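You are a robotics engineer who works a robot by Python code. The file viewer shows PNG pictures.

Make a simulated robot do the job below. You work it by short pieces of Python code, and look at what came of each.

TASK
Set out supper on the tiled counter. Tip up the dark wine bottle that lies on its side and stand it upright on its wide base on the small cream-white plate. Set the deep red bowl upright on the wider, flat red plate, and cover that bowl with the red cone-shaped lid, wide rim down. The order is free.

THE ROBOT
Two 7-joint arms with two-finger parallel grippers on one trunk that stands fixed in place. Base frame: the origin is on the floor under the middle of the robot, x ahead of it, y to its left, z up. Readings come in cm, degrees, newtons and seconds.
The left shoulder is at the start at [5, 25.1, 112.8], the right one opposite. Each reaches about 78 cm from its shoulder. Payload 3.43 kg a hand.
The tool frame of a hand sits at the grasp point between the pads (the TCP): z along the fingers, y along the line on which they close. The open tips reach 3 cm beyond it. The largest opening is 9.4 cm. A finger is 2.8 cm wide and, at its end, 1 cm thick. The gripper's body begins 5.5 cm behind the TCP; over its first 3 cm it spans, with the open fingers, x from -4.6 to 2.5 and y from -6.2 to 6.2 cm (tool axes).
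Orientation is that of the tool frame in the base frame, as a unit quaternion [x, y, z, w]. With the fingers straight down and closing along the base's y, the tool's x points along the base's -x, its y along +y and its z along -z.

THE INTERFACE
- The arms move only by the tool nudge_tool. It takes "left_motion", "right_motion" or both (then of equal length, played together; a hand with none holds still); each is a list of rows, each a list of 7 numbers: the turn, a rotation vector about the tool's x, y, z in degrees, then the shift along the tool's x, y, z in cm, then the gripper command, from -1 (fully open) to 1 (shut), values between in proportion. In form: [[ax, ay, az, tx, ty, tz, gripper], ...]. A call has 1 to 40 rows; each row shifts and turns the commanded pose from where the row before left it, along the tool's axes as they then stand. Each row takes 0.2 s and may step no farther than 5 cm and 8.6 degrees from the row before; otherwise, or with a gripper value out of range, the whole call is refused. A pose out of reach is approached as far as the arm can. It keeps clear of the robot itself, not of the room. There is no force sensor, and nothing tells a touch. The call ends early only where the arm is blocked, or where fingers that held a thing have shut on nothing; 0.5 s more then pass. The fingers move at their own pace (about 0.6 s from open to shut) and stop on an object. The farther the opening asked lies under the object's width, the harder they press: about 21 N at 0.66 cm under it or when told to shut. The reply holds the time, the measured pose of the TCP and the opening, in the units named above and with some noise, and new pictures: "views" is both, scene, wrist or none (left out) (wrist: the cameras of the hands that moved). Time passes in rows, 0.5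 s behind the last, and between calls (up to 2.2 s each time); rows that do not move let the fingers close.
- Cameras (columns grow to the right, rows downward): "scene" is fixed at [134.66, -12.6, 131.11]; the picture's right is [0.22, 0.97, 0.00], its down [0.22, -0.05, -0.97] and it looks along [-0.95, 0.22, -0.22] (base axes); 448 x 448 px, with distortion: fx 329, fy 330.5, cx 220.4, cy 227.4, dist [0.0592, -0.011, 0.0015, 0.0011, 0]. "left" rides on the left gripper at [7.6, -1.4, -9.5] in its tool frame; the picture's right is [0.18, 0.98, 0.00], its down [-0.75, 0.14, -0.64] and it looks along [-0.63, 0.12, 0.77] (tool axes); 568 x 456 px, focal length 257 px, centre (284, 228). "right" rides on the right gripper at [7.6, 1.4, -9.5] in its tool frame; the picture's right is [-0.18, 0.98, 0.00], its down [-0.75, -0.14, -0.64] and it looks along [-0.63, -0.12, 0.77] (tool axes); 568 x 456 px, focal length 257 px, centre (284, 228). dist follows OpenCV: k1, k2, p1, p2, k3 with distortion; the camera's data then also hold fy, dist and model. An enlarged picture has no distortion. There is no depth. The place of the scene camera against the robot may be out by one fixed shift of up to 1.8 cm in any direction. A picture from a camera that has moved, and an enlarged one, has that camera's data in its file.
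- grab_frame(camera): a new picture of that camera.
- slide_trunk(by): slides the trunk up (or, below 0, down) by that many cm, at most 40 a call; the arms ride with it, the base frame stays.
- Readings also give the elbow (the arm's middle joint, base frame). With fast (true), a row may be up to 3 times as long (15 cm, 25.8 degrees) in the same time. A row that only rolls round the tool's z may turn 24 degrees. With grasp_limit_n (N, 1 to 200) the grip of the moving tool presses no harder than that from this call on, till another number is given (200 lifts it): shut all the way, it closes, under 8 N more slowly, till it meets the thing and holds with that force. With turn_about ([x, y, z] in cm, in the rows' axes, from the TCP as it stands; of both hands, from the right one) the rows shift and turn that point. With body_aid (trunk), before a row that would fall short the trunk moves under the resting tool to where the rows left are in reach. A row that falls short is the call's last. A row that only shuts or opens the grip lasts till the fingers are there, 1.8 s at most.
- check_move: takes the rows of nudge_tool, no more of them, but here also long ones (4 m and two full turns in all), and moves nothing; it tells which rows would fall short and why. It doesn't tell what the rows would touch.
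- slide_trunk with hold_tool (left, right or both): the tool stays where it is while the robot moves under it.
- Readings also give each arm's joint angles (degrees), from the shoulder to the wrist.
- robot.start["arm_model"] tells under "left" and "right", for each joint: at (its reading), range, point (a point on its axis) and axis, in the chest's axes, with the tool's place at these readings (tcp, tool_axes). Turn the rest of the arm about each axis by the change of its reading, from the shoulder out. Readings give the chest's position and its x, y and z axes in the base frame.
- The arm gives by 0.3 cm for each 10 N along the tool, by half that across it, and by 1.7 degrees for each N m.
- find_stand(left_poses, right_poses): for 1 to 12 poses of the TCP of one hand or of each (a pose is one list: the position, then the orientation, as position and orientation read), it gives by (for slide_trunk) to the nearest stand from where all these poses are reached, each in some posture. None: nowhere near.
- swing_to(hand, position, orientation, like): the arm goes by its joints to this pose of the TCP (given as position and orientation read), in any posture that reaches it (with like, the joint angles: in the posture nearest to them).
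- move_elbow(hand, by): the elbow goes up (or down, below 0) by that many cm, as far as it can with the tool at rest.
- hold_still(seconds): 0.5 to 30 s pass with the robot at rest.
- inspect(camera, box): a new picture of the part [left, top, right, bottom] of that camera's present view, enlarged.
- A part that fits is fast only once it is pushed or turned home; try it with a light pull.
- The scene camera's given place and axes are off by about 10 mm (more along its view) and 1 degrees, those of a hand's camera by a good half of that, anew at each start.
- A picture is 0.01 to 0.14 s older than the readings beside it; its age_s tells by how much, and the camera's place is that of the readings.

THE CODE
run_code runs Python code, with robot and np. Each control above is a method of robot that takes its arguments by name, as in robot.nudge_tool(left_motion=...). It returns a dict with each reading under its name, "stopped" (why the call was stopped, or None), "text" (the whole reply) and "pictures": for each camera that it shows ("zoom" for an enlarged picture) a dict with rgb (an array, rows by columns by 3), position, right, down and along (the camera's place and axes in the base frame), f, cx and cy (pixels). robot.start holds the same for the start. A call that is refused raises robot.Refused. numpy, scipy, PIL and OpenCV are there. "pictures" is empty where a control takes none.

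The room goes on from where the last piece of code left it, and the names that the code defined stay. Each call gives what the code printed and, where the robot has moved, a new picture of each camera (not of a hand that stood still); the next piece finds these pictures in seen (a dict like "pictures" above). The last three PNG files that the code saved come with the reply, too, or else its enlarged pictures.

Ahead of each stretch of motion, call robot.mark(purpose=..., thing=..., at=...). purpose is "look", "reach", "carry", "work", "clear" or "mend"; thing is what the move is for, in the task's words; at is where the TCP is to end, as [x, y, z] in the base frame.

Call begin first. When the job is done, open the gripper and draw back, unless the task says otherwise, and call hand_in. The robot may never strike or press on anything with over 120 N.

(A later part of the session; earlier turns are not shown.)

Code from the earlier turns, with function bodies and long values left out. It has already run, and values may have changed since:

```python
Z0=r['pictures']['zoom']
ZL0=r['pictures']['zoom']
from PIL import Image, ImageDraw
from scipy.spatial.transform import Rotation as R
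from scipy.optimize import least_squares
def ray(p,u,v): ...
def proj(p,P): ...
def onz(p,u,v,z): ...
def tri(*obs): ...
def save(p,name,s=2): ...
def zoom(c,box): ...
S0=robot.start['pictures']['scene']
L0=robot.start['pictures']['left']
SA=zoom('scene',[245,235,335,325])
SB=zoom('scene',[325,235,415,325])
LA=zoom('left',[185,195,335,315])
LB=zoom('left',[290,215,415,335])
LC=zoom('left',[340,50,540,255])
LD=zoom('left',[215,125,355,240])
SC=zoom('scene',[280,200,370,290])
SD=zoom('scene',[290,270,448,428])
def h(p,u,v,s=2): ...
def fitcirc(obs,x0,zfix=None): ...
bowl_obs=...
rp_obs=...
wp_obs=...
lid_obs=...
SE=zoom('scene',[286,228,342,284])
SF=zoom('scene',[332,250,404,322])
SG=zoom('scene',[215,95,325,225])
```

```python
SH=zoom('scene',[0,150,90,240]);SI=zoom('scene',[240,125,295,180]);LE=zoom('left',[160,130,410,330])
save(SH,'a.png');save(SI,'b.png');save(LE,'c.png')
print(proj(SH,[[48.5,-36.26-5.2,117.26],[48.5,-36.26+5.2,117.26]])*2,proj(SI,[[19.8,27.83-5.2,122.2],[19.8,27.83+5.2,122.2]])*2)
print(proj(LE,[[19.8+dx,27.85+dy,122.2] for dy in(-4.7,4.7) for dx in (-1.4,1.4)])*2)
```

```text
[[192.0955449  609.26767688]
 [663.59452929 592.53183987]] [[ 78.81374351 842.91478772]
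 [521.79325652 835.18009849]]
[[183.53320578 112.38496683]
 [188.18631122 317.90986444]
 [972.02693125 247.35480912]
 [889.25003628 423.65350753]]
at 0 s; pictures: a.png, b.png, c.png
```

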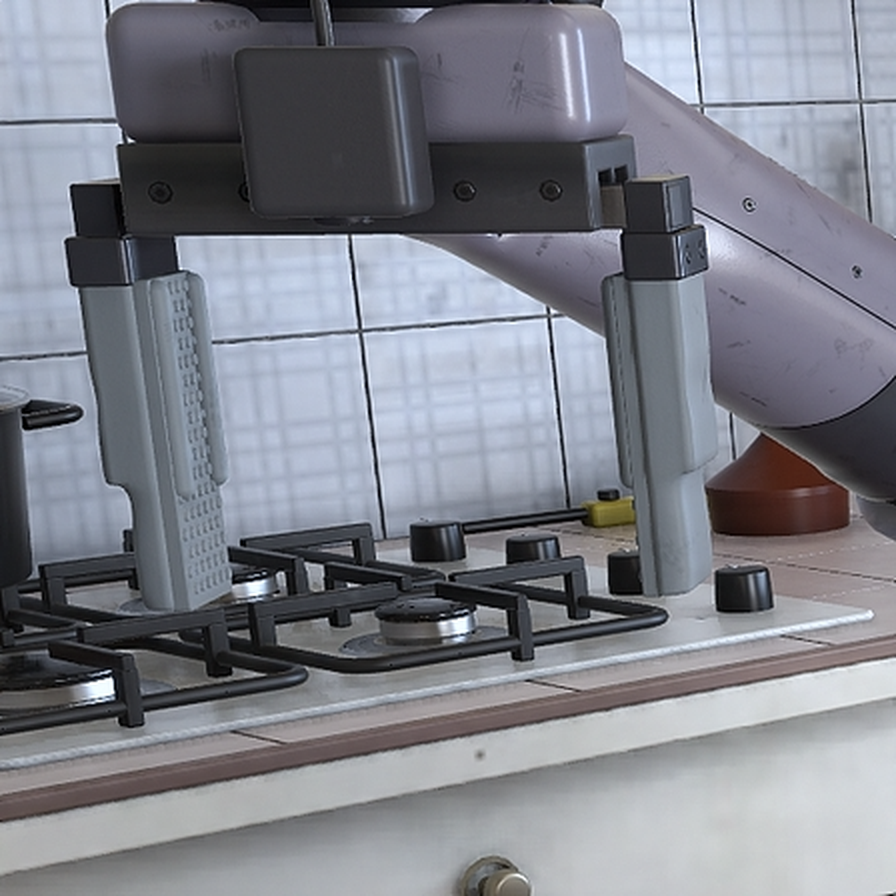

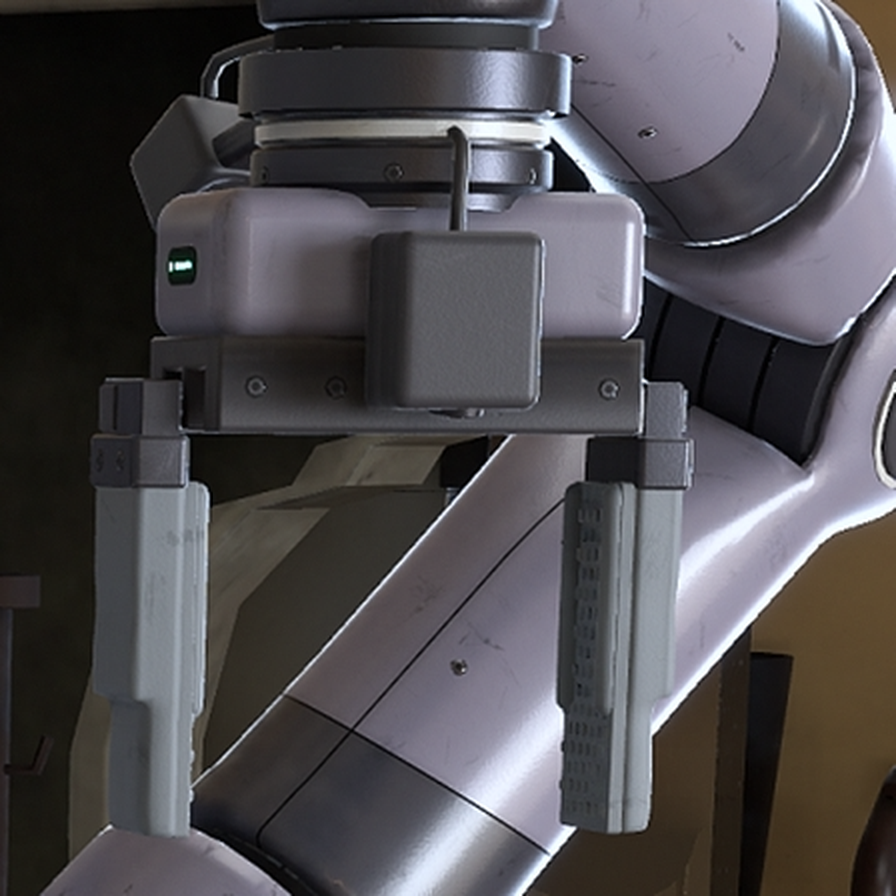

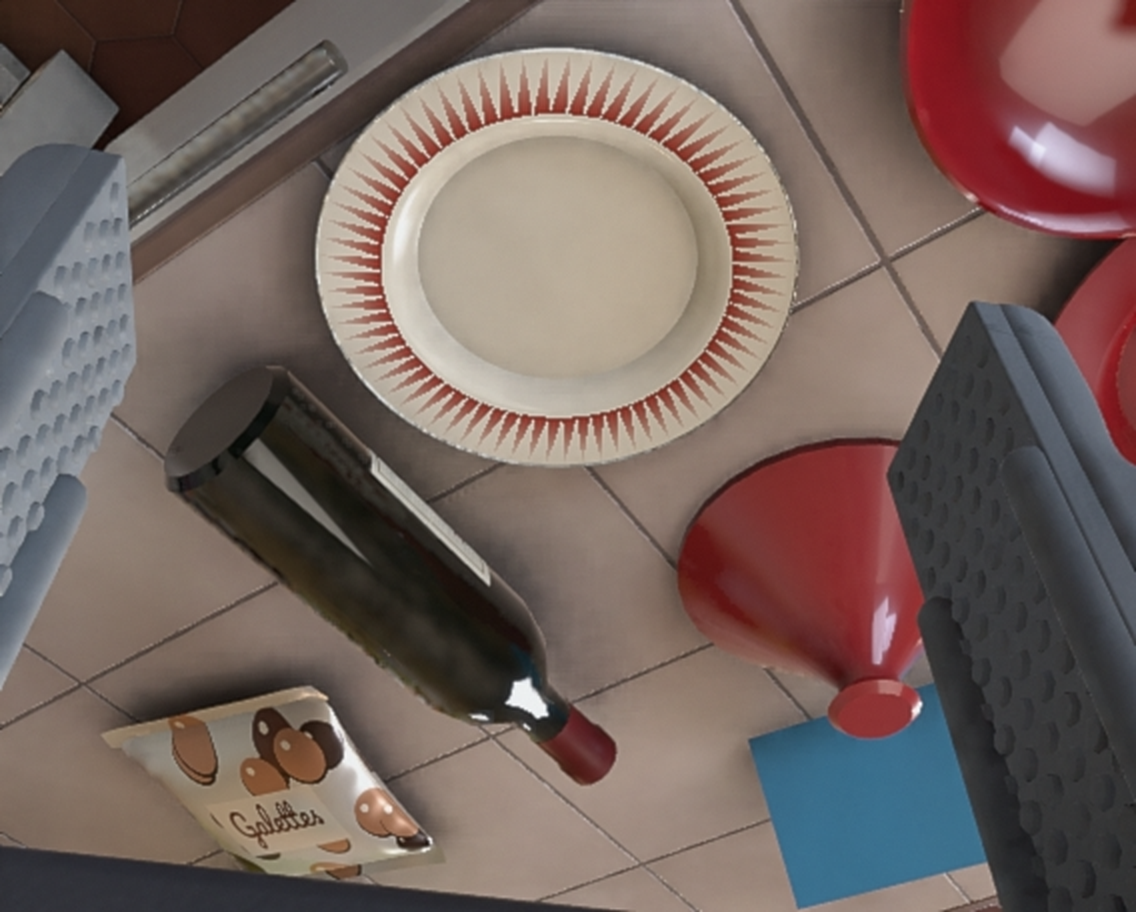

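```python
for p in (S0,Z0,SA,SB,SC,SD,SE,SF,SG,SH,SI): p['cam']='S'
for p in (L0,ZL0,LA,LB,LC,LD,LE): p['cam']='L'
def corr(p,V):
    c=V['c'+p['cam']]; M=np.stack([p['right'],p['down'],p['along']],1)
    q=dict(p); q['position']=p['position']+M@c[:3]
    M2=M@R.from_rotvec(np.radians(c[3:6])).as_matrix()
    q['right'],q['down'],q['along']=M2.T
    return q
def rays(p,pts,s,V):
    q=corr(p,V); pts=(np.array(pts,float)+.5)/s-.5
    d=q['along']+np.outer((pts[:,0]-q['cx'])/q['f'],q['right'])+np.outer((pts[:,1]-q['cy'])/q['f'],q['down'])
    return q['position'],d/np.linalg.norm(d,axis=1)[:,None]
def r_pt(p,uv,s,P,V):
    o,d=rays(p,[uv],s,V); return np.cross(np.array(P)-o,d[0])
def r_circ(p,pts,s,c,V):
    o,d=rays(p,pts,s,V); X=o+d*((c[2]-o[2])/d[:,2])[:,None]
    e=X[:,:2]-c[:2]; r=np.linalg.norm(e,axis=1); n=e/r[:,None]
    dn=(d[:,:2]*n).sum(1)
    return (r-c[3])*np.abs(d[:,2])/np.hypot(d[:,2],dn)
def grid(V,i,j):
    g=V['grid'];a=np.radians(g[2]); u=np.array([np.cos(a),np.sin(a)]);v=np.array([np.sin(a),-np.cos(a)])
    return np.r_[g[:2]+i*g[3]*u+j*g[4]*v,V['zc'][0]]
def r_line(p,pts,s,A,B,V):
    o,d=rays(p,pts,s,V); t=(B-A)/np.linalg.norm(B-A); n=np.cross(d,t); n/=np.linalg.norm(n,axis=1)[:,None]
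    return n@(A-o)
V={'cS':np.zeros(6),'cL':np.zeros(6),'zc':np.array([89.7]),'grid':np.array([36.3,45.8,45,17.7,17.7]),'fing':np.array([5.0,1.35,3.0]),
 'card':np.array([70.8,49.3,89.7]),'lid':np.array([54.6,49.7,9.0,99.8,1.83,99.4,2.27]),'bowl':np.array([22,49.5,94.4,9.2,5.7]),
 'rp':np.array([36.7,64.9,91.8,11.9,90.1,7.2]),'wp':np.array([38.7,31.2,91.6,10.4,90.2,6.2])}
OBS=[]
def add(name,f,sig): OBS.append((name,f,sig))
add('priorS',lambda V:V['cS']/[1.2,1.2,1.8,.8,.8,.8],1);add('priorL',lambda V:V['cL']/[.4,.4,.5,.45,.45,.45],1)
add('fingp',lambda V:(V['fing']-[5.0,1.4,3.0])/[.2,.1,.05],1)
TL=np.array([19.8,27.83,125.2]);TR=np.array([48.5,-36.26,120.26])
def tip(T,V,sx,sy,out=0): f=V['fing']; return T+[sx*f[1],sy*(f[0]+out),-f[2]]
add('fingL',lambda V:np.concatenate([r_pt(LE,uv,2,tip(TL,V,sx,sy),V) for uv,sx,sy in [((123,157),-1,-1),((136,362),1,-1),((972,302),-1,1),((888,472),1,1)]]),.08)
add('fingS',lambda V:np.concatenate([r_pt(SI,(189,835),2,tip(TL,V,1,-1),V),r_pt(SI,(604,833),2,tip(TL,V,1,1),V),r_pt(SI,(562,823),2,tip(TL,V,-1,1),V),
   r_pt(SH,(191,610),2,tip(TR,V,1,-1),V),r_pt(SH,(231,592),2,tip(TR,V,-1,-1),V),r_pt(SH,(644,596),2,tip(TR,V,1,1),V)]),.1)
add('grid',lambda V:np.concatenate([r_pt(p,uv,s,grid(V,i,j),V) for p,uv,s,i,j in [(SE,(868,1098),3,0,0),(LC,(190,611),2,0,0),(SD,(389,372),2,1,2),(LA,(630,735),2,1,2),(LB,(178,796),2,2,2),(SA,(388,785),2,0,2),(LE,(82,684),2,0,3),(SE,(1163,775),3,0,-1)]]),.06)
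add('card',lambda V:np.r_[r_pt(SB,(806,855),2,V['card'],V),r_pt(LB,(357,588),2,V['card'],V)],.06)
bowlS=[(96,457),(130,408),(220,367),(350,344),(500,337),(680,344),(850,364),(1020,402),(1150,455),(1225,510),(1244,545),(1200,598),(1090,640),(930,659),(750,659),(550,641),(380,608),(220,560),(130,510)]
def C(V,k,iz,ir): return np.r_[V[k][:2],V[k][iz] if iz is not None else V['zc'][0],V[k][ir]]
add('bowl',lambda V:np.r_[r_circ(LC,bowl_obs[0][1],2,C(V,'bowl',2,3),V),r_circ(SE,bowlS,3,C(V,'bowl',2,3),V)],.12)
add('bowlfoot',lambda V:r_circ(SE,[(320,800),(400,842),(520,874),(660,892),(780,894),(900,879),(980,848)],3,C(V,'bowl',None,4),V),.5)
add('rp',lambda V:np.concatenate([r_circ(p,q,2,C(V,'rp',2,3),V) for p,q in rp_obs]),.1)
add('wp',lambda V:np.concatenate([r_circ(p,q,2,C(V,'wp',2,3),V) for p,q in wp_obs]),.1)
add('rpf',lambda V:np.r_[r_circ(LC,[(416,730),(450,650),(530,585),(650,556),(720,580),(745,635),(700,730),(620,787),(520,808),(440,785)],2,C(V,'rp',4,5),V),r_circ(SF,[(353,312),(385,272),(460,248),(540,240),(900,277),(1020,315),(1110,365),(1160,420)],3,C(V,'rp',4,5),V)],.1)
add('wpf',lambda V:np.r_[r_circ(LD,[(305,485),(350,360),(440,293),(550,273),(670,300),(760,380),(794,485),(760,595),(670,670),(550,697),(430,670),(340,595)],2,C(V,'wp',4,5),V),r_circ(SE,[(20,1047),(150,1058),(280,1088),(400,1140),(465,1195),(487,1240)],3,C(V,'wp',4,5),V)],.1)
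add('lid',lambda V:np.concatenate([r_circ(p,q,2,C(V,'lid',None,2),V) for p,q in lid_obs]),.1)
add('knob',lambda V:np.r_[r_circ(LB,[(504,552),(530,520),(572,510),(615,519),(633,542),(610,574),(560,586),(520,575)],2,C(V,'lid',3,4),V),r_circ(SF,[(595,215),(630,195),(700,192),(780,207),(838,243),(800,264),(720,264),(640,246)],3,C(V,'lid',3,4),V)],.08)
add('knobw',lambda V:np.r_[r_circ(LB,[(489,545),(515,503),(570,487),(625,499),(646,530)],2,C(V,'lid',5,6),V),r_circ(SF,[(560,235),(610,273),(690,295),(770,301),(835,293),(866,272)],3,C(V,'lid',5,6),V)],.08)
def solve(show=True):
    global V
    keys=list(V); ix=np.cumsum([0]+[len(V[k]) for k in keys])
    un=lambda x:{k:x[ix[i]:ix[i+1]] for i,k in enumerate(keys)}
    r=least_squares(lambda x:np.concatenate([f(un(x))/s for n,f,s in OBS]),np.concatenate([V[k] for k in keys]).astype(float),loss='soft_l1',f_scale=2)
    V=un(r.x); sd=un(np.sqrt(np.diag(np.linalg.pinv(r.jac.T@r.jac))))
    if show:
        for k in keys: print(k,V[k].round(2),'+-',sd[k].round(2))
        print({n:round(float(np.sqrt(np.mean(f(V)**2))),3) for n,f,s in OBS})
np.set_printoptions(suppress=True,linewidth=160)
solve()
```

```text
cS [-0.8  -0.46  2.05 -0.2  -0.23 -0.37] +- [0.52 0.17 0.18 0.09 0.25 0.08]
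cL [ 0.41 -0.65  0.63  0.01 -0.4  -0.35] +- [0.07 0.06 0.12 0.12 0.19 0.2 ]
zc [89.97] +- [0.11]
grid [35.19 44.76 44.94 17.56 17.1 ] +- [0.13 0.12 0.26 0.06 0.05]
fing [4.81 1.36 2.99] +- [0.04 0.04 0.05]
card [68.86 48.54 90.04] +- [0.14 0.25 0.13]
lid [53.04 48.85  8.54 99.99  1.73 99.59  2.16] +- [0.12 0.18 0.05 0.1  0.03 0.11 0.04]
bowl [21.51 48.46 94.78  8.79  5.6 ] +- [0.15 0.11 0.1  0.04 0.41]
rp [35.7  63.35 92.24 11.49 90.51  6.95] +- [0.18 0.17 0.11 0.04 0.12 0.04]
wp [37.76 30.87 92.09 10.01 90.53  5.98] +- [0.09 0.1  0.09 0.03 0.1  0.03]
{'priorS': 0.61, 'priorL': 1.054, 'fingp': 0.62, 'fingL': 0.012, 'fingS': 0.028, 'grid': 0.031, 'card': 0.007, 'bowl': 0.055, 'bowlfoot': 0.02, 'rp': 0.06, 'wp': 0.034, 'rpf': 0.04, 'wpf': 0.024, 'lid': 0.032, 'knob': 0.03, 'knobw': 0.022}
at 0 s; pictures: none, as the robot has not moved
```

```python
def r_rev(p,pts,s,A,ax,prof,V):
    # signed distance of silhouette rays from a surface of revolution (profile list of (h,r))
    o,d=rays(p,pts,s,V); prof=np.array(prof); out=[]
    hs=np.linspace(prof[0,0],prof[-1,0],200); rs=np.interp(hs,prof[:,0],prof[:,1])
    for di in d:
        t=((A-o)@ax+hs)/(di@ax); X=o+np.outer(t,di)-A-np.outer(hs,ax)
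        out.append((np.linalg.norm(X,axis=1)-rs).min())
    return np.array(out)
Ab=np.r_[V['bowl'][:2],V['zc'][0]];ez=np.array([0,0,1.])
r=least_squares(lambda x:r_rev(SE,[(150,600),(200,660),(275,750),(1160,700),(1090,757),(1020,815)],3,Ab,ez,[(0,x[0]),(4,x[1])],V),[5.6,9],diff_step=1e-3);print('bowl cone r at h=0,4',r.x,r.fun.round(2))
def near_axis(p,uv,s,A,ax=ez):
    o,d=rays(p,[uv],s,V);d=d[0]; t=np.linalg.lstsq(np.stack([d,-ax],1),A-o,rcond=None)[0]
    return round(float(np.linalg.norm(o+t[0]*d-A-t[1]*ax)),2),round(float(t[1]),2)
print('bowl (r,h)',[near_axis(SE,uv,3,Ab) for uv in [(96,457),(108,535),(130,578),(1244,545),(1215,640),(1195,668)]])
Al=np.r_[V['lid'][:2],V['zc'][0]]
print('lid (r,h)',[near_axis(SF,uv,3,Al) for uv in [(560,235),(603,295),(600,335),(866,272),(808,322),(805,362),(930,525),(1100,700),(1264,890),(1264,950)]])
# bottle
def bot(x): 
    a=np.radians(x[2]); return np.array([x[0],x[1],V['zc'][0]+x[3]]),np.array([np.cos(a),np.sin(a),0])
def botres(x):
    A,ax=bot(x); B=A+ax
    e=[np.abs(r_line(LA,[(130,345),(270,470),(400,580),(500,660),(310,140),(420,250),(560,382),(650,475)],2,A,B,V))-x[3],
       np.abs(r_line(SA,[(160,363),(350,397),(600,442),(720,467),(150,612),(260,640),(580,722),(690,750)],2,A,B,V))-x[3],
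       np.abs(r_line(SF,[(610,951),(700,972),(560,1199),(655,1222)],3,A,B,V))-x[5],np.abs(r_line(LA,[(822,728),(750,790)],2,A,B,V))-x[5],
       r_pt(SF,(688,1100),3,A+ax*x[4],V)]
    o,d=rays(LA,[(88,280),(115,215),(170,155),(230,121),(265,130),(255,175),(200,245),(140,290),(100,301)],2,V)
    X=o+d*(((A-o)@ax)/(d@ax))[:,None]; e.append(np.linalg.norm(X-A,axis=1)-x[6])
    return np.concatenate(e)
r=least_squares(botres,[47,18,45,3.7,30,1.5,3.2]);print('bottle',r.x.round(2),r.fun.round(2));BX=r.x
A,ax=bot(BX)
print('bottle prof',[near_axis(SA,uv,2,A,ax) for uv in [(135,358),(770,478),(860,522),(720,757),(810,760)]],[near_axis(SF,uv,3,A,ax) for uv in [(160,850),(335,912),(110,1095)]])
def P_on(p,uv,s,z):
    o,d=rays(p,[uv],s,V); return (o+d[0]*(z-o[2])/d[0,2]).round(1)
print('steel bottle foot',P_on(Z0,(760,372),2,90),P_on(Z0,(830,398),2,90),P_on(Z0,(815,380),2,90))
Am=P_on(Z0,(815,380),2,90);print(near_axis(Z0,(860,65),2,Am))
Av=P_on(SC,(680,535),2,90);print('vase',Av,near_axis(SC,(685,165),2,Av),near_axis(SC,(800,375),2,Av))
print('galettes',P_on(SD,(82,287),2,92),P_on(SD,(567,497),2,92),P_on(SD,(365,685),2,92),P_on(LE,(103,735),2,92))
```

```text
bowl cone r at h=0,4 [5.54121818 8.98091605] [-0.05 -0.04 -0.04  0.06  0.04  0.03]
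bowl (r,h) [(8.77, 4.72), (8.52, 3.42), (8.13, 2.71), (8.78, 4.85), (8.49, 3.27), (8.23, 2.77)]
lid (r,h) [(2.15, 9.6), (1.45, 8.72), (1.43, 8.07), (2.16, 9.67), (1.45, 8.74), (1.47, 8.1), (3.44, 5.82), (6.02, 3.54), (8.5, 1.09), (8.61, 0.14)]
bottle [46.37 17.34 45.02  3.67 30.04  1.62  3.24] [-0.16  0.01  0.06 -0.01  0.02 -0.03  0.06 -0.06 -0.29 -0.1   0.12  0.13  0.   -0.01 -0.03 -0.04  0.09  0.08 -0.05 -0.05 -0.12  0.05  0.04  0.04 -0.   -0.14
  0.05  0.16 -0.1  -0.12  0.02  0.09  0.05 -0.01]
bottle prof [(3.37, -0.15), (3.79, 18.38), (3.16, 20.82), (3.61, 18.44), (3.11, 20.67)] [(1.71, 23.1), (1.42, 25.43), (1.66, 23.03)]
steel bottle foot [43.1 74.3 90. ] [48.8 75.4 90. ] [45.5 77.2 90. ]
(0.25, 24.51)
vase [16.8 66.7 90. ] (1.1, 15.44) (3.95, 7.25)
galettes [66.2 22.3 92. ] [83.  31.9 92. ] [89.8 19.7 92. ] [73.3 10.1 92. ]
at 0 s; pictures: none, as the robot has not moved
```

```python
from scipy.spatial.transform import Slerp
from scipy.interpolate import PchipInterpolator
r=least_squares(lambda x:r_circ(SF,[(281,240),(310,200),(380,174),(500,157),(1000,224),(1140,278),(1220,330),(1247,375),(1215,420),(1150,445),(330,310)],3,np.r_[V['rp'][:2],x],V),[91.6,8.2]);print('red plate well edge',r.x,r.fun.round(2))
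def mk(z,y):
    z=np.array(z,float);z/=np.linalg.norm(z);y=np.array(y,float);y=y-z*(y@z);y/=np.linalg.norm(y)
    return R.from_matrix(np.stack([np.cross(y,z),y,z],1))
def hd(a): return np.array([np.cos(np.radians(a)),np.sin(np.radians(a)),0])
def gcmd(w): return float(np.clip(1-2*w/9.4,-1,1))
def torows(p0,R0,poses):
    rows=[]
    for p,Q,g in poses:
        rows.append([*map(float,np.degrees((R0.inv()*Q).as_rotvec())),*map(float,R0.inv().apply(np.array(p)-p0)),float(g)]); p0,R0=np.array(p,float),Q
    return rows
def bowlpose(c,zb,phi,t=27,flip=False,depth=2.5):
    er=hd(phi);t=np.radians(t);z=-np.sin(t)*er-np.cos(t)*ez
    rim=np.r_[c[:2],zb]+8.58*er+4.68*ez
    return rim+z*(depth-3.0),mk(z,er if flip else -er)
def yawR(y): return R.from_euler('z',y,degrees=True)*R.from_quat([0,1,0,0])
def botR(hdg,a): # a: lean of the tool from straight down toward the heading
    a=np.radians(a); z=-np.cos(a)*ez+np.sin(a)*hd(hdg); return mk(z,hd(hdg-90))
cur=(np.array([19.8,27.83,125.2]),R.from_quat([0,1,0,0]))
for flip,ph1,ph2,yl in [(False,-50,-55,135),(True,-65,-75,210)]:
    pg,Rg=bowlpose(V['bowl'],90,ph1,flip=flip);pp,Rp=bowlpose(V['rp'],90.5,ph2,flip=flip)
    K=np.r_[V['lid'][:2],101];K2=np.r_[V['rp'][:2],106.3];G=A+12.5*ax+[0,0,.7]
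    seq=[((cur[0]+pg)/2+[0,0,5],yawR(100 if flip else 20),0),(pg-Rg.apply([0,0,7]),Rg,0),(pg,Rg,0),(pg+[0,0,6],Rg,0),(pp+[0,0,6],Rp,0),(pp,Rp,0),(pp-Rp.apply([0,0,8]),Rp,0),
      (K+[0,0,6],yawR(yl),0),(K,yawR(yl),0),(K+[0,0,9],yawR(yl),0),(K2+[0,0,4],yawR(yl+20),0),(K2,yawR(yl+20),0),(K2+[0,0,6],yawR(yl+20),0),
      (G+[1,1,9],botR(45,-12),0),(G,botR(45,-12),0),(G+[-2,0,10],botR(45,0),0),(np.r_[V['wp'][:2],108],botR(-10,78),0),(np.r_[V['wp'][:2],103],botR(-10,78),0),(np.r_[V['wp'][:2],104]-8*hd(-10),botR(-10,78),0)]
    o=robot.check_move(left_motion=torows(*cur,seq));print(flip,{k:v for k,v in o.items() if k!='pictures'})
```

```text
red plate well edge [91.71789748  8.28699588] [ 0.05  0.09  0.08  0.1  -0.05 -0.1  -0.1  -0.04  0.01  0.03 -0.03]
False {'stopped': None, 'text': 'left hand would fall short: row 14, 15, 16, 17, 18, 19 (row 14: joint 1, 2 at its end (1 is at the shoulder); short by 3.8 cm and 6.0 degrees; the last pose is in reach with the trunk moved by -25.0 cm; with body_aid the robot looks for a place from which the rows are in reach)', 'left hand would fall short': 'row 14, 15, 16, 17, 18, 19 (row 14: joint 1, 2 at its end (1 is at the shoulder); short by 3.8 cm and 6.0 degrees; the last pose is in reach with the trunk moved by -25.0 cm; with body_aid the robot looks for a place from which the rows are in reach)'}
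True {'stopped': None, 'text': 'left hand would fall short: row 14, 15, 16, 17, 18, 19 (row 14: joint 1, 2 at its end (1 is at the shoulder); short by 3.6 cm and 1.0 degrees; the last pose is in reach with the trunk moved by -25.0 cm; with body_aid the robot looks for a place from which the rows are in reach)', 'left hand would fall short': 'row 14, 15, 16, 17, 18, 19 (row 14: joint 1, 2 at its end (1 is at the shoulder); short by 3.6 cm and 1.0 degrees; the last pose is in reach with the trunk moved by -25.0 cm; with body_aid the robot looks for a place from which the rows are in reach)'}
at 0 s; pictures: scene
```

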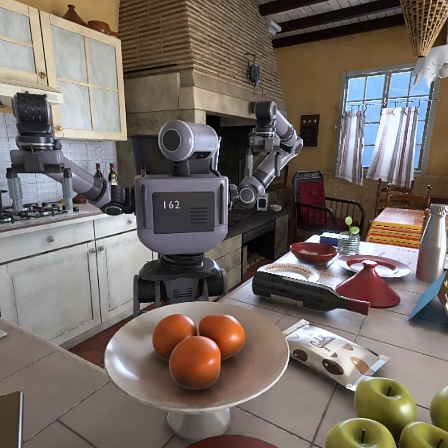

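```python
AM=robot.start['arm_model']['left'];q0=np.array(AM['at']);LIM=np.array(AM['range']);PT=np.array(AM['point']);AX=np.array(AM['axis']);AX/=np.linalg.norm(AX,axis=1)[:,None]
TA=np.array(AM['tool_axes']).T
def rot(a,t):
    K=np.array([[0,-a[2],a[1]],[a[2],0,-a[0]],[-a[1],a[0],0]]);return np.eye(3)+np.sin(t)*K+(1-np.cos(t))*K@K
def fk(q,cz=112.83):
    M=np.eye(3);t=np.array([0,0,cz]);pts=[];axs=[]
    for i in range(7):
        pts.append(M@PT[i]+t);axs.append(M@AX[i]);Ri=rot(AX[i],np.radians(q[i]-q0[i]));t=t+M@(PT[i]-Ri@PT[i]);M=M@Ri
    return M@AM['tcp']+t,M@TA,np.array(pts),np.array(axs)
def ik(p,Q,q,cz=112.83,n=60,lim=True,cen=0):
    q=np.array(q,float);Qm=Q.as_matrix()
    for k in range(n):
        t,M,pts,axs=fk(q,cz);e=np.r_[p-t,20*R.from_matrix(Qm@M.T).as_rotvec()]
        if np.linalg.norm(e)<1e-2 and (cen==0 or k>n-15):break
        J=np.r_[np.cross(axs,t-pts).T,20*axs.T];Jp=J.T@np.linalg.inv(J@J.T+.5*np.eye(6));dq=Jp@e
        if cen and k<n-15:
            u=(q-LIM.mean(1))/(LIM[:,1]-LIM[:,0])*2; dq+=(np.eye(7)-Jp@J)@(-cen*u**5)
        q=q+np.degrees(dq)*min(1,.3/np.abs(dq).max())
        if lim:q=np.clip(q,LIM[:,0],LIM[:,1])
    return q,np.linalg.norm(e)
def margin(q): return np.minimum(q-LIM[:,0],LIM[:,1]-q).min()
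rng=np.random.default_rng(0)
def sols(p,Q,cz=112.83,N=60):
    out={}
    for _ in range(N):
        q,e=ik(p,Q,rng.uniform(LIM[:,0],LIM[:,1]),cz)
        if e<.05:
            el=fk(q,cz)[2][3]; out.setdefault((bool(q[1]>90),bool(q[5]>0),int(el[2]//5)),(q,el))
    for k in sorted(out): print('  ',k[:2],out[k][0].round(0),'elbow',out[k][1].round(0),'m',round(margin(out[k][0])))
pg,Rg=bowlpose(V['bowl'],90,-50);pp,Rp=bowlpose(V['rp'],90.5,-55)
for n,(p,Q) in dict(bowl=(pg,Rg),place=(pp,Rp),lid=(K,yawR(150)),bot=(G,botR(45,-12)),botp=(np.r_[V['wp'][:2],103],botR(-10,78))).items():
    print(n);sols(p,Q)
```

```text
bowl
   (False, False) [  42.  -23.   40.  128.  -87. -115.  -48.] elbow [25. 15. 93.] m 0
   (False, False) [ 114.   81. -117.  128.   89. -112.   85.] elbow [ 11.  54. 115.] m 3
   (False, False) [ 139.   77. -146.  128.   92. -105.   85.] elbow [ 11.  54. 118.] m 1
   (False, False) [ 139.  -18.  145.  128. -164.  -33.    4.] elbow [ 25.  17. 133.] m 0
   (False, True) [ 42. -23.  40. 128.  93. 115. 132.] elbow [25. 15. 93.] m 0
   (False, True) [ 140.   76. -147.  128.  -88.  105.  -95.] elbow [ 12.  54. 118.] m 0
   (False, True) [ 140.  -16.  147.  128.   12.   33. -172.] elbow [ 25.  18. 134.] m 0
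   (True, False) [ -66.   99.   63.  128.   89. -112.   85.] elbow [ 11.  54. 115.] m 0
   (True, False) [-27. 113.  15. 128.  96. -94.  85.] elbow [ 12.  52. 123.] m 16
   (True, False) [-22. 127.   4. 128. 103. -80.  82.] elbow [ 14.  49. 129.] m 16
   (True, False) [-23. 147.  -7. 128. 115. -60.  75.] elbow [ 16.  42. 135.] m 0
place
   (False, False) [  54.    9.   38.   81.  -61. -115.  -31.] elbow [30. 31. 97.] m 0
   (False, False) [  85.   -9.   83.   81. -106.  -79.  -35.] elbow [ 35.  23. 110.] m 14
   (False, False) [ 118.   66. -131.   81.   84.  -97.   45.] elbow [ 17.  52. 118.] m 16
   (False, False) [ 109.   -5.  117.   81. -141.  -58.  -20.] elbow [ 33.  25. 122.] m 18
   (False, False) [ 119.    3.  132.   81. -164.  -52.   -6.] elbow [ 32.  28. 126.] m 0
   (False, True) [ 54.   9.  38.  81. 119. 115. 149.] elbow [30. 31. 97.] m 0
   (False, True) [ 69.  -4.  61.  81.  94.  96. 143.] elbow [ 33.  25. 103.] m 19
   (False, True) [ 101.   70. -105.   81. -105.  105. -136.] elbow [ 17.  52. 115.] m 10
   (False, True) [ 128.   61. -147.   81.  -88.   90. -135.] elbow [ 18.  51. 121.] m 0
   (False, True) [ 127.   11.  144.   81.   -6.   51. -172.] elbow [ 29.  32. 129.] m 0
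   (True, False) [-66. 113.  56.  81.  82. -99.  45.] elbow [ 17.  52. 117.] m 0
   (True, False) [-47. 124.  22.  81.  99. -85.  45.] elbow [ 19.  49. 123.] m 19
   (True, False) [-44. 147.  -9.  81. 130. -63.  34.] elbow [ 24.  42. 129.] m 0
   (True, True) [ -66.  113.   56.   81.  -98.   99. -135.] elbow [ 17.  52. 117.] m 0
   (True, True) [ -48.  122.   25.   81.  -83.   86. -135.] elbow [ 19.  50. 123.] m 18
   (True, True) [ -44.  147.   -9.   81.  -50.   63. -146.] elbow [ 24.  42. 129.] m 0
lid
   (False, False) [  89.   51.  -70.   54.   78. -105.  151.] elbow [ 25.  47. 113.] m 10
   (False, False) [ 107.   52. -108.   54.  101.  -93.  151.] elbow [ 24.  47. 118.] m 21
   (False, False) [ 123.   43. -147.   54.  129.  -80.  145.] elbow [ 25.  45. 124.] m 0
   (False, True) [  76.   45.  -40.   54. -124.  114.  -34.] elbow [ 27.  45. 109.] m 1
   (False, True) [  85.   50.  -61.   54. -108.  108.  -30.] elbow [ 25.  47. 112.] m 7
   (False, True) [ 107.   52. -107.   54.  -79.   93.  -29.] elbow [ 24.  47. 118.] m 22
   (False, True) [ 122.   44. -144.   54.  -54.   81.  -34.] elbow [ 25.  45. 123.] m 3
   (False, True) [123.  13. 147.  54.  22.  72. -66.] elbow [ 30.  33. 127.] m 0
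   (True, False) [-66. 130.  57.  54. 111. -88. 149.] elbow [ 24.  47. 120.] m 0
   (True, False) [-52. 147.   7.  54. 153. -73. 136.] elbow [ 26.  41. 127.] m 0
   (True, True) [-61. 133.  44.  54. -60.  84. -33.] elbow [ 24.  46. 122.] m 5
   (True, True) [-52. 147.   7.  54. -27.  73. -44.] elbow [ 26.  41. 127.] m 0
bot
   (False, False) [  69.   24.  -41.   58.   63. -115. -112.] elbow [ 31.  36. 104.] m 0
   (False, False) [  72.   27.  -51.   58.   71. -111. -110.] elbow [ 31.  37. 106.] m 4
   (False, True) [ 76. -21.  60.  58. 118. 115.  15.] elbow [ 33.  16. 107.] m 0
   (False, True) [100. -23. 111.  58.  75.  92.  13.] elbow [ 33.  15. 117.] m 0
   (False, True) [ 114.   21. -147.   58.  -31.   74.   57.] elbow [ 31.  35. 123.] m 0
botp
at 0 s; pictures: none, as the robot has not moved
```

```python
for cz in (112.83,120):
  for hh in (-75,-55,-35,45):
    print(cz,hh);sols(np.r_[V['wp'][:2],103],botR(hh,72),cz,N=30)
print('bowl flipped')
for ph in (-35,-50):
    print(ph);sols(*bowlpose(V['bowl'],90,ph,flip=True),N=30)
```

```text
112.83 -75
   (False, False) [  21.   22.   33.  111.  100. -115.  137.] elbow [16. 37. 88.] m 0
   (False, False) [ 124.    1.  130.  111. -100. -115.   14.] elbow [ 30.  27. 129.] m 0
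   (False, True) [ 21.  22.  33. 111. -80. 115. -43.] elbow [16. 37. 88.] m 0
   (False, True) [  8.  42.  23. 111. -66.  92. -50.] elbow [10. 46. 92.] m 23
   (True, False) [ -10.  115.  -17.  111. -164.  -56.   61.] elbow [  9.  52. 124.] m 0
   (True, False) [ -30.  147.  -28.  111. -127.  -77.   30.] elbow [ 19.  42. 133.] m 0
   (True, True) [ 130.   95. -135.  111.  -24.   58.  -83.] elbow [  5.  55. 111.] m 12
   (True, True) [   5.  101.  -21.  111.   -4.   55. -101.] elbow [  6.  54. 118.] m 33
   (True, True) [ -22.  133.  -22.  111.   40.   66. -139.] elbow [ 14.  47. 131.] m 14
112.83 -55
   (False, False) [ -1.  36.  33. 125. 100. -81. 143.] elbow [ 6. 44. 89.] m 19
   (False, False) [-12.  48.  32. 125. 108. -67. 140.] elbow [ 3. 48. 94.] m 19
   (False, False) [-66.  75.  62. 125. 143. -37. 114.] elbow [ -0.  54. 109.] m 0
   (False, False) [ 124.   -4.  126.  125.  -83. -115.   17.] elbow [ 30.  25. 128.] m 0
   (False, False) [ 148.   20.  142.  125. -100.  -80.   18.] elbow [ 21.  37. 135.] m 5
   (False, True) [ 20.  10.  43. 125. -97. 115. -36.] elbow [16. 32. 86.] m 0
   (False, True) [-57.  73.  55. 125. -42.  39. -62.] elbow [ -0.  54. 108.] m 9
   (False, True) [ 124.   -4.  126.  125.   97.  115. -163.] elbow [ 30.  25. 128.] m 0
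   (True, False) [ 66. 103. -78. 125. 164. -32.  95.] elbow [  1.  55. 115.] m 0
   (True, False) [  21.  111.  -44.  125. -164.  -32.   66.] elbow [  3.  53. 122.] m 0
   (True, False) [ -21.  147.  -34.  125. -110.  -64.   23.] elbow [ 15.  42. 135.] m 0
   (True, True) [ 76. 103. -87. 125. -21.  33. -81.] elbow [  0.  55. 114.] m 19
   (True, True) [ 47. 105. -62. 125.  -5.  31. -95.] elbow [  1.  54. 118.] m 19
   (True, True) [ -21.  147.  -34.  125.   70.   64. -157.] elbow [ 15.  42. 135.] m 0
112.83 -35
   (False, False) [  2.  18.  38. 139.  75. -88. 156.] elbow [ 8. 36. 85.] m 5
   (False, False) [ 122.  -12.  125.  139.  -62. -115.   24.] elbow [ 31.  21. 128.] m 0
   (False, True) [   3.   17.   38.  139. -106.   90.  -24.] elbow [ 8. 35. 85.] m 5
   (False, True) [  21.   -3.   47.  139. -118.  115.  -34.] elbow [17. 25. 86.] m 0
   (False, True) [-66.  68.  61. 139. -84.  21. -17.] elbow [ -3.  53. 108.] m 0
   (False, True) [ 153.   18.  142.  139.  101.   73. -170.] elbow [ 19.  36. 137.] m 2
   (True, False) [ 71. 109. -84. 139. 121.  -6. 142.] elbow [ -2.  54. 116.] m 5
   (True, False) [  43.  111.  -62.  139. -124.   -6.   31.] elbow [ -1.  53. 120.] m 5
   (True, False) [-15. 147. -35. 139. -84. -55.   7.] elbow [ 13.  42. 136.] m 0
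   (True, True) [ 145.  124. -139.  139.  -92.   40.  -16.] elbow [-3. 51. 99.] m 5
   (True, True) [ 121.  113. -124.  139.  -86.   24.  -17.] elbow [ -3.  53. 107.] m 5
   (True, True) [ 85. 109. -96. 139. -73.  11. -25.] elbow [ -3.  54. 113.] m 5
   (True, True) [ 72. 109. -85. 139. -61.   7. -36.] elbow [ -2.  54. 115.] m 5
112.83 45
120 -75
   (False, False) [ 111.    3.  133.  107.  -93. -115.    7.] elbow [ 33.  28. 129.] m 0
   (False, True) [ -6.  52.  15. 107. -59.  77. -68.] elbow [  5.  49. 102.] m 37
   (False, True) [  -6.   89.  -15.  107.  -15.   54. -102.] elbow [  7.  55. 119.] m 37
   (False, True) [ 125.   19.  147.  107.   72.   93. -169.] elbow [ 29.  36. 135.] m 0
   (True, False) [ -45.  145.  -23.  107. -122.  -77.   19.] elbow [ 23.  43. 135.] m 2
   (True, True) [ -46.   90.   24.  107.  -14.   53. -103.] elbow [  7.  55. 119.] m 20
   (True, True) [ -29.  109.   -7.  107.   14.   53. -127.] elbow [ 11.  53. 127.] m 37
   (True, True) [ -33.  119.  -11.  107.   29.   57. -139.] elbow [ 14.  51. 131.] m 28
   (True, True) [ -46.  145.  -24.  107.   58.   77. -161.] elbow [ 24.  43. 136.] m 2
120 -55
   (False, False) [ -2.  19.  35. 121.  90. -92. 131.] elbow [ 6. 36. 92.] m 23
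   (False, False) [-14.  37.  28. 121. 101. -71. 128.] elbow [ 1. 44. 97.] m 23
   (False, False) [-23.  49.  26. 121. 111. -57. 124.] elbow [ -1.  48. 102.] m 23
   (False, False) [-54.  74.  37. 121. 146. -34.  98.] elbow [  0.  54. 115.] m 12
   (False, False) [-66.  78.  46. 121. 154. -31.  91.] elbow [  1.  54. 117.] m 0
   (False, True) [  13.    2.   46.  121. -104.  115.  -52.] elbow [13. 28. 91.] m 0
   (False, True) [-18.  43.  27. 121. -74.  64. -53.] elbow [ 0. 46. 99.] m 23
   (False, True) [-40.  67.  29. 121. -48.  39. -71.] elbow [ -0.  53. 111.] m 23
   (False, True) [-66.  78.  46. 121. -26.  31. -89.] elbow [  1.  54. 117.] m 0
   (False, True) [ 111.   -0.  132.  121.  104.  115. -170.] elbow [ 33.  26. 130.] m 0
   (True, True) [  90.   99. -113.  121.  -14.   29.  -99.] elbow [  2.  55. 119.] m 23
   (True, True) [  49.   99.  -77.  121.    1.   29. -112.] elbow [  3.  55. 122.] m 23
120 -35
   (False, False) [  16.  -15.   54.  134.   57. -113.  125.] elbow [14. 19. 92.] m 2
   (False, False) [ 111.   -5.  134.  134.  -56. -115.   15.] elbow [ 33.  24. 129.] m 0
   (False, False) [ 121.    6.  141.  134.  -64. -102.    7.] elbow [ 31.  29. 134.] m 6
   (False, True) [  18.  -16.   56.  134. -124.  115.  -56.] elbow [15. 19. 93.] m 0
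   (False, True) [-26.  37.  29. 134. -97.  50. -33.] elbow [-4. 44. 98.] m 10
   (False, True) [-33.  45.  29. 134. -95.  39. -31.] elbow [ -5.  47. 102.] m 10
   (False, True) [-66.  70.  44. 134. -77.   9. -37.] elbow [ -2.  54. 115.] m 0
   (False, True) [ 118.    3.  139.  134.  118.  106. -171.] elbow [ 32.  28. 133.] m 1
   (True, False) [  94.  105. -121.  134.  164.   -2.   85.] elbow [ -1.  54. 119.] m 0
   (True, False) [ 27. 104. -63. 134. -95. -16. -10.] elbow [  3.  54. 125.] m 10
   (True, True) [  93.  105. -120.  134.   -6.    2. -105.] elbow [ -1.  54. 119.] m 10
120 45
   (False, False) [  -7.   -6.  -16.  140.  -61.  -79. -144.] elbow [ 3. 22. 90.] m 4
   (False, False) [  14.   34.  -41.  140.  -42. -115. -116.] elbow [13. 41. 96.] m 0
   (False, False) [ 113.   28. -145.  140.   42. -115.  -20.] elbow [ 30.  38. 129.] m 0
   (False, False) [ 115.   25. -147.  140.   44. -113.  -17.] elbow [ 30.  37. 130.] m 0
   (False, True) [-12. -23. -10. 140. 116.  62.  27.] elbow [ 1. 13. 93.] m 0
   (False, True) [ 14.  34. -41. 140. 138. 115.  64.] elbow [13. 41. 96.] m 0
   (False, True) [ 113.   28. -145.  140. -138.  115.  160.] elbow [ 30.  38. 129.] m 0
bowl flipped
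-35
   (False, False) [  49.  -20.   47.  118.  -91. -115.  146.] elbow [28. 16. 95.] m 0
   (False, False) [ 139.   75. -147.  118.   97. -104.  -89.] elbow [ 12.  54. 118.] m 0
   (False, True) [ 49. -20.  47. 118.  89. 115. -34.] elbow [28. 16. 95.] m 0
   (False, True) [124. -23. 128. 118.  37.  50.  -4.] elbow [ 29.  15. 127.] m 0
   (False, True) [136. -10. 143. 118.  11.  43.  19.] elbow [ 27.  21. 133.] m 4
   (True, False) [-32. 110.  21. 118. 100. -98. -89.] elbow [ 12.  53. 121.] m 17
   (True, True) [-66. 100.  62. 118. -87. 111.  92.] elbow [ 12.  54. 115.] m 0
   (True, True) [-26. 147.  -9. 118. -55.  63.  76.] elbow [ 18.  42. 134.] m 0
-50
   (False, False) [  42.  -23.   40.  128.  -87. -115.  132.] elbow [25. 15. 93.] m 0
   (False, False) [ 139.   77. -145.  128.   91. -105.  -95.] elbow [ 11.  54. 118.] m 2
   (False, True) [ 42. -23.  40. 128.  93. 115. -48.] elbow [25. 15. 93.] m 0
   (False, True) [ 117.   81. -121.  128.  -91.  111.   85.] elbow [ 11.  54. 115.] m 4
   (False, True) [ 140.   76. -147.  128.  -88.  105.   85.] elbow [ 12.  54. 118.] m 0
   (True, False) [ -23.  146.   -6.  128.  115.  -61. -105.] elbow [ 16.  42. 135.] m 1
   (True, True) [-30. 109.  21. 128. -85.  99.  85.] elbow [ 12.  53. 121.] m 16
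   (True, True) [-23. 147.  -7. 128. -65.  60.  75.] elbow [ 16.  42. 135.] m 0
at 0 s; pictures: none, as the robot has not moved
```

```python
qB=np.array([128,79,-133,128,-90,108,-95.])
for ph in (-45,-55,-65,-75):
    pg,Rg=bowlpose(V['bowl'],90,ph)
    for back in (0,10):
        q,e=ik(pg-Rg.apply([0,0,back]),Rg,qB,n=120,cen=.1);print(ph,back,q.round(0),round(e,2),round(margin(q)),fk(q)[2][3].round(0))
pg,Rg=bowlpose(V['bowl'],90,-60);pre=pg-Rg.apply([0,0,7])+[0,0,6]
q1,e=ik(pre,Rg,qB,n=120,cen=.1);print(pre,q1.round(0))
for s in np.linspace(0,1,11):
    t,M,pts,_=fk(q0+(q1-q0)*s);print(round(s,1),t.round(1),M[:,2].round(2),'elbow',pts[3].round(0),'wrist',pts[5].round(0))
```

```text
-45 0 [  98.   81. -101.  124.  -91.  114.  -92.] 0.0 1 [ 11.  54. 113.]
-45 10 [ 134.   67. -125.  117.  -73.  115.  -90.] 0.34 0 [ 15.  52. 121.]
-55 0 [ 97.  82. -99. 131. -94. 115. -97.] 0.0 0 [ 11.  54. 113.]
-55 10 [ 134.   68. -123.  125.  -74.  115.  -93.] 0.33 0 [ 15.  52. 121.]
-65 0 [  94.   84.  -96.  137.  -97.  115. -103.] 0.0 0 [ 10.  55. 113.]
-65 10 [ 136.   69. -121.  132.  -74.  115.  -97.] 0.36 0 [ 14.  52. 121.]
-75 0 [  88.   87.  -90.  144. -101.  114. -110.] 0.0 0 [  9.  55. 113.]
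-75 10 [ 137.   71. -119.  140.  -74.  115. -101.] 0.5 0 [ 13.  53. 121.]
[ 27.50601196  38.08526167 107.36254893] [ 151.   67. -134.  127.  -69.  115. -100.]
0.0 [ 19.8  27.8 125.2] [-0. -0. -1.] elbow [  0.  46. 134.] wrist [ 20.  28. 144.]
0.1 [ 19.6  32.9 123.8] [ 0.04 -0.1  -0.99] elbow [ -3.  49. 129.] wrist [ 19.  35. 143.]
0.2 [ 19.6  36.7 121.1] [ 0.05 -0.2  -0.98] elbow [ -4.  51. 125.] wrist [ 19.  41. 140.]
0.3 [ 20.1  38.7 117.8] [ 0.04 -0.29 -0.96] elbow [ -3.  53. 120.] wrist [ 19.  44. 136.]
0.4 [ 21.4  39.2 114.4] [-0.01 -0.35 -0.94] elbow [ -2.  54. 117.] wrist [ 22.  46. 132.]
0.5 [ 23.   38.3 111.5] [-0.07 -0.36 -0.93] elbow [  1.  55. 114.] wrist [ 24.  45. 129.]
0.6 [ 24.7  36.9 109.2] [-0.14 -0.3  -0.94] elbow [  5.  55. 114.] wrist [ 27.  43. 127.]
0.7 [ 26.1  35.6 107.7] [-0.19 -0.19 -0.96] elbow [  8.  55. 114.] wrist [ 30.  39. 126.]
0.8 [ 27.1  35.  106.8] [-0.21 -0.02 -0.98] elbow [ 11.  54. 117.] wrist [ 31.  35. 125.]
0.9 [ 27.7  35.7 106.5] [-0.22  0.17 -0.96] elbow [ 12.  53. 120.] wrist [ 32.  32. 125.]
1.0 [ 27.8  37.7 107.2] [-0.21  0.38 -0.9 ] elbow [ 12.  52. 124.] wrist [ 32.  31. 124.]
at 0 s; pictures: none, as the robot has not moved
```

```python
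def ik6(p,Q,q,cz):
    q=np.array(q,float);Qm=Q.as_matrix();ix=[0,1,3,4,5,6]
    for k in range(60):
        t,M,pts,axs=fk(q,cz);e=np.r_[p-t,20*R.from_matrix(Qm@M.T).as_rotvec()]
        if np.linalg.norm(e)<1e-2:break
        J=np.r_[np.cross(axs,t-pts).T,20*axs.T][:,ix];dq=J.T@np.linalg.solve(J@J.T+.3*np.eye(6),e)
        q[ix]+=np.degrees(dq)*min(1,.3/np.abs(dq).max())
    return q,np.linalg.norm(e)
def best(p,Q,q,cz=112.83):
    b=None;ok=[];q=np.array(q,float)
    for j3 in range(-146,-40,3):
        q[2]=j3;q2,e=ik6(p,Q,q,cz)
        if e<.05:
            q=q2
            if margin(q)>0: ok.append(j3)
            if b is None or margin(q)>margin(b): b=q.copy()
    return b,(ok[0],ok[-1]) if ok else None
pg,Rg=bowlpose(V['bowl'],90,-55);pp,Rp=bowlpose(V['rp'],90.5,-65)
W=np.r_[V['wp'][:2],103]
keys=[('pre',pg+[1,-1.5,10],bowlpose(V['bowl'],90,-55,t=18)[1]),('g',pg,Rg),('lift',pg+[0,0,4],Rg),('pp',pp+[0,0,3],Rp),('back',pp+[3,-5,11],Rp),('lidpre',K+[0,0,6],yawR(110)),('lid',K,yawR(110)),('lidup',K+[0,0,9],yawR(110)),('cover',K2+[0,0,3],yawR(130)),('coverup',K2+[0,0,7],yawR(130)),
 ('botpre',G+[1,1,10],botR(45,-12)),('bot',G,botR(45,-12)),('lift',G+[-3,0,10],botR(40,0)),('mid',np.array([46,29,109]),botR(-10,45)),('W+',W+[0,0,5],botR(-65,78)),('W',W,botR(-65,78)),('Wb',W-8*hd(-65)+[0,0,4],botR(-65,78))]
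for cz in (112.83,119):
    q=qB;print(cz)
    for n,p,Q in keys:
        b,ok=best(p,Q,q,cz)
        if b is None: print(n,None);continue
        q=b;print(' ',n,q.round(0),round(margin(q)),ok,fk(q,cz)[2][3].round(0),fk(q,cz)[2][5].round(0))
```

```text
112.83
  pre [ 160.   76. -143.  127.  -73.  113. -101.] 2 (-146, -137) [  9.  54. 120.] [ 31.  35. 123.]
  g [ 135.   79. -140.  131.  -91.  107.  -97.] 7 (-146, -98) [ 11.  54. 117.] [ 32.  34. 112.]
  lift [ 146.   78. -143.  130.  -85.  112.  -98.] 3 (-146, -131) [ 11.  54. 118.] [ 32.  34. 116.]
  pp [ 126.   71. -131.   90. -100.  101. -142.] 14 (-146, -71) [ 15.  53. 118.] [ 43.  48. 116.]
  back [ 136.   57. -137.   85.  -87.  105. -140.] 10 (-146, -113) [ 18.  49. 124.] [ 46.  43. 124.]
  lidpre [ 120.   46. -125.   48.  -67.   95.  -73.] 20 (-146, -59) [ 25.  45. 123.] [ 53.  49. 126.]
  lid [ 112.   50. -119.   54.  -72.   89.  -70.] 26 (-146, -41) [ 24.  47. 120.] [ 53.  49. 120.]
  lidup [ 123.   43. -128.   43.  -64.   98.  -76.] 17 (-146, -68) [ 25.  44. 124.] [ 53.  49. 129.]
  cover [ 154.   77. -140.   66.  -84.  107.  -66.] 7 (-146, -98) [ 10.  54. 120.] [ 36.  63. 128.]
  coverup [ 155.   71. -140.   60.  -82.  110.  -69.] 5 (-146, -122) [ 11.  53. 122.] [ 36.  63. 132.]
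  botpre [ 114.   25. -125.   48.  -47.   94.   61.] 21 (-146, -65) [ 31.  36. 123.] [ 59.  30. 123.]
  bot [ 102.   30. -116.   58.  -59.   84.   67.] 31 (-146, -44) [ 31.  39. 118.] [ 58.  29. 113.]
  lift [ 120.   35. -119.   77.  -64.   86.   74.] 28 (-146, -62) [ 27.  41. 125.] [ 52.  26. 123.]
  mid [ 143.   70. -128.  126. -103.   58.   50.] 18 (-146, -41) [ 13.  52. 121.] [ 33.  31. 122.]
  W+ [  29.  107.  -41.  118.    7.   46. -101.] 26 (-146, -41) [  3.  54. 120.] [ 30.  48. 112.]
  W [  19.  104.  -41.  117.   11.   45. -113.] 27 (-146, -41) [  4.  54. 119.] [ 30.  48. 107.]
  Wb [  40.  112.  -59.  110.    8.   62. -108.] 34 (-134, -44) [ -0.  53. 121.] [ 27.  55. 111.]
119
  pre [ 146.   81. -140.  131.  -83.  107.  -99.] 7 (-146, -83) [ 10.  54. 123.] [ 31.  35. 123.]
  g [ 113.   78. -131.  129. -100.  100.  -95.] 15 (-146, -47) [ 12.  54. 121.] [ 32.  34. 112.]
  lift [ 127.   79. -137.  130.  -94.  105.  -96.] 10 (-146, -74) [ 11.  54. 122.] [ 32.  34. 116.]
  pp [ 112.   72. -125.   90. -103.   94. -138.] 21 (-146, -41) [ 15.  53. 122.] [ 43.  48. 116.]
  back [ 126.   61. -131.   88.  -92.  101. -136.] 14 (-146, -92) [ 19.  50. 127.] [ 46.  43. 124.]
  lidpre [ 112.   50. -119.   54.  -72.   89.  -70.] 26 (-146, -41) [ 24.  47. 126.] [ 53.  49. 126.]
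  lid [ 103.   52. -113.   56.  -76.   84.  -69.] 31 (-146, -41) [ 24.  48. 123.] [ 53.  49. 120.]
  lidup [ 116.   48. -122.   51.  -69.   92.  -72.] 23 (-146, -50) [ 24.  46. 127.] [ 53.  49. 129.]
  cover [ 145.   83. -134.   71.  -88.  102.  -64.] 13 (-146, -41) [  9.  55. 122.] [ 36.  63. 128.]
  coverup [ 151.   79. -137.   68.  -86.  106.  -65.] 9 (-146, -71) [ 10.  54. 124.] [ 36.  63. 132.]
  botpre [ 106.   28. -119.   52.  -55.   88.   63.] 27 (-146, -50) [ 31.  38. 126.] [ 59.  30. 123.]
  bot [  93.   31. -110.   57.  -66.   80.   67.] 35 (-146, -41) [ 32.  39. 120.] [ 58.  29. 113.]
  lift [ 110.   38. -113.   80.  -73.   83.   78.] 32 (-146, -50) [ 28.  42. 126.] [ 52.  26. 123.]
  mid [ 134.   71. -131.  129. -116.   53.   57.] 15 (-146, -41) [ 14.  53. 126.] [ 33.  31. 122.]
  W+ [  17.  103.  -41.  116.   11.   45. -115.] 28 (-146, -41) [  5.  54. 125.] [ 30.  48. 112.]
  W [  11.   97.  -41.  113.    9.   44. -121.] 31 (-146, -41) [  6.  55. 122.] [ 30.  48. 107.]
  Wb [  23.  110.  -56.  108.   15.   61. -124.] 36 (-140, -41) [  3.  54. 127.] [ 27.  55. 111.]
at 0 s; pictures: none, as the robot has not moved
```

```python
pre=pg+[1,-1.5,8];Rpre=bowlpose(V['bowl'],90,-55,t=15)[1]
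b,ok=best(pre,Rpre,qB);print(b.round(0),ok)
print(min(fk(q0+(b-q0)*s)[0][2] for s in np.linspace(0,1,21)))
robot.mark(purpose='reach',thing='deep red bowl',at=pg.round(1).tolist())
o=robot.swing_to(hand='left',position=pre.tolist(),orientation=Rpre.as_quat().tolist(),like=b.tolist())
print(o['text']);print(pre,Rpre.as_quat())
```

```text
[ 159.   81. -143.  129.  -77.  111. -101.] (-146, -122)
103.1254975503902
time_s: 5.3
left_position: [27.63, 39.64, 103.21]
left_orientation: [-0.296, 0.946, 0.123, -0.039]
left_grip_width: 9.4
left_joint angles: [151.9, 82.1, -135.5, 128.9, -77.1, 112.6, -101.3]
left_elbow: [8.92, 54.23, 117.32]
right_position: [48.44, -36.24, 120.26]
right_orientation: [0.002, 1.0, 0.0, 0.0]
right_grip_width: 9.39
right_joint angles: [134.5, 40.7, -116.2, 62.3, -63.1, 109.3, -161.4]
right_elbow: [22.33, -43.16, 128.72]
trunk travel left (down, up): [-34.3, 8.8]
chest position: [0.01, 0.01, 112.83]
chest axes: [[1.0, 0.0, 0.0], [0.0, 1.0, 0.0], [0.0, 0.0, 1.0]]
[ 27.56503253  39.75024627 103.12550326] [-0.29813322  0.94555777  0.12448504 -0.03924998]
at 5 s; pictures: scene, left
```

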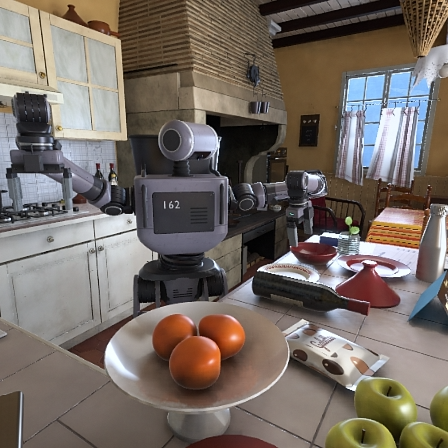

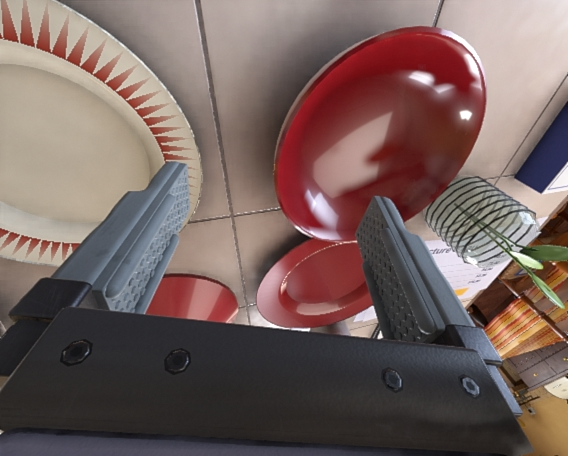

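```python
def zoom(c,box):
    p=robot.inspect(camera=c,box=box)['pictures']['zoom'];p['cam']='S' if c=='scene' else 'L';return p
def circ3(c,n=90,Q=None):
    t=np.linspace(0,2*np.pi,n,endpoint=False);X=np.stack([c[3]*np.cos(t),c[3]*np.sin(t),0*t],1)
    return (X if Q is None else Q.apply(X))+c[:3]
def allc(): return [circ3(C(V,*a)) for a in [('bowl',2,3),('rp',2,3),('rp',4,5),('wp',2,3),('wp',4,5),('lid',None,2),('lid',3,4)]]+[np.array([grid(V,i,j) for i in range(0,3) for j in range(-1,4)])]
def over(p,name,sets,s=2):
    im=Image.fromarray(p['rgb']); im=im.resize((im.width*s,im.height*s),Image.LANCZOS);d=ImageDraw.Draw(im);q=corr(p,V)
    for X in sets:
        X=X[(X-q['position'])@q['along']>1]
        if len(X)==0: continue
        for u,v in (proj(q,X)+.5)*s-.5: d.ellipse([u-1.2,v-1.2,u+1.2,v+1.2],fill=(0,255,0))
    im.save(name)
L1=zoom('left',[150,15,510,335]);L1b=zoom('left',[0,0,340,290]);S1=zoom('scene',[270,190,350,270])
over(L1,'a.png',allc());over(L1b,'b.png',allc())
def pose(o): return np.array(o['left_position']),R.from_quat(o['left_orientation'])
T1=pose(o)
def tips(T,w=9.4,V_=None):
    f=(V_ or V)['fing'];return np.array([T[0]+T[1].apply([sx*f[1],sy*(f[0]-4.7+w/2),f[2]]) for sy in(-1,1) for sx in (-1,1)])
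over(S1,'c.png',[tips(T1)])
```

```text
at 5 s; pictures: a.png, b.png, c.png
```

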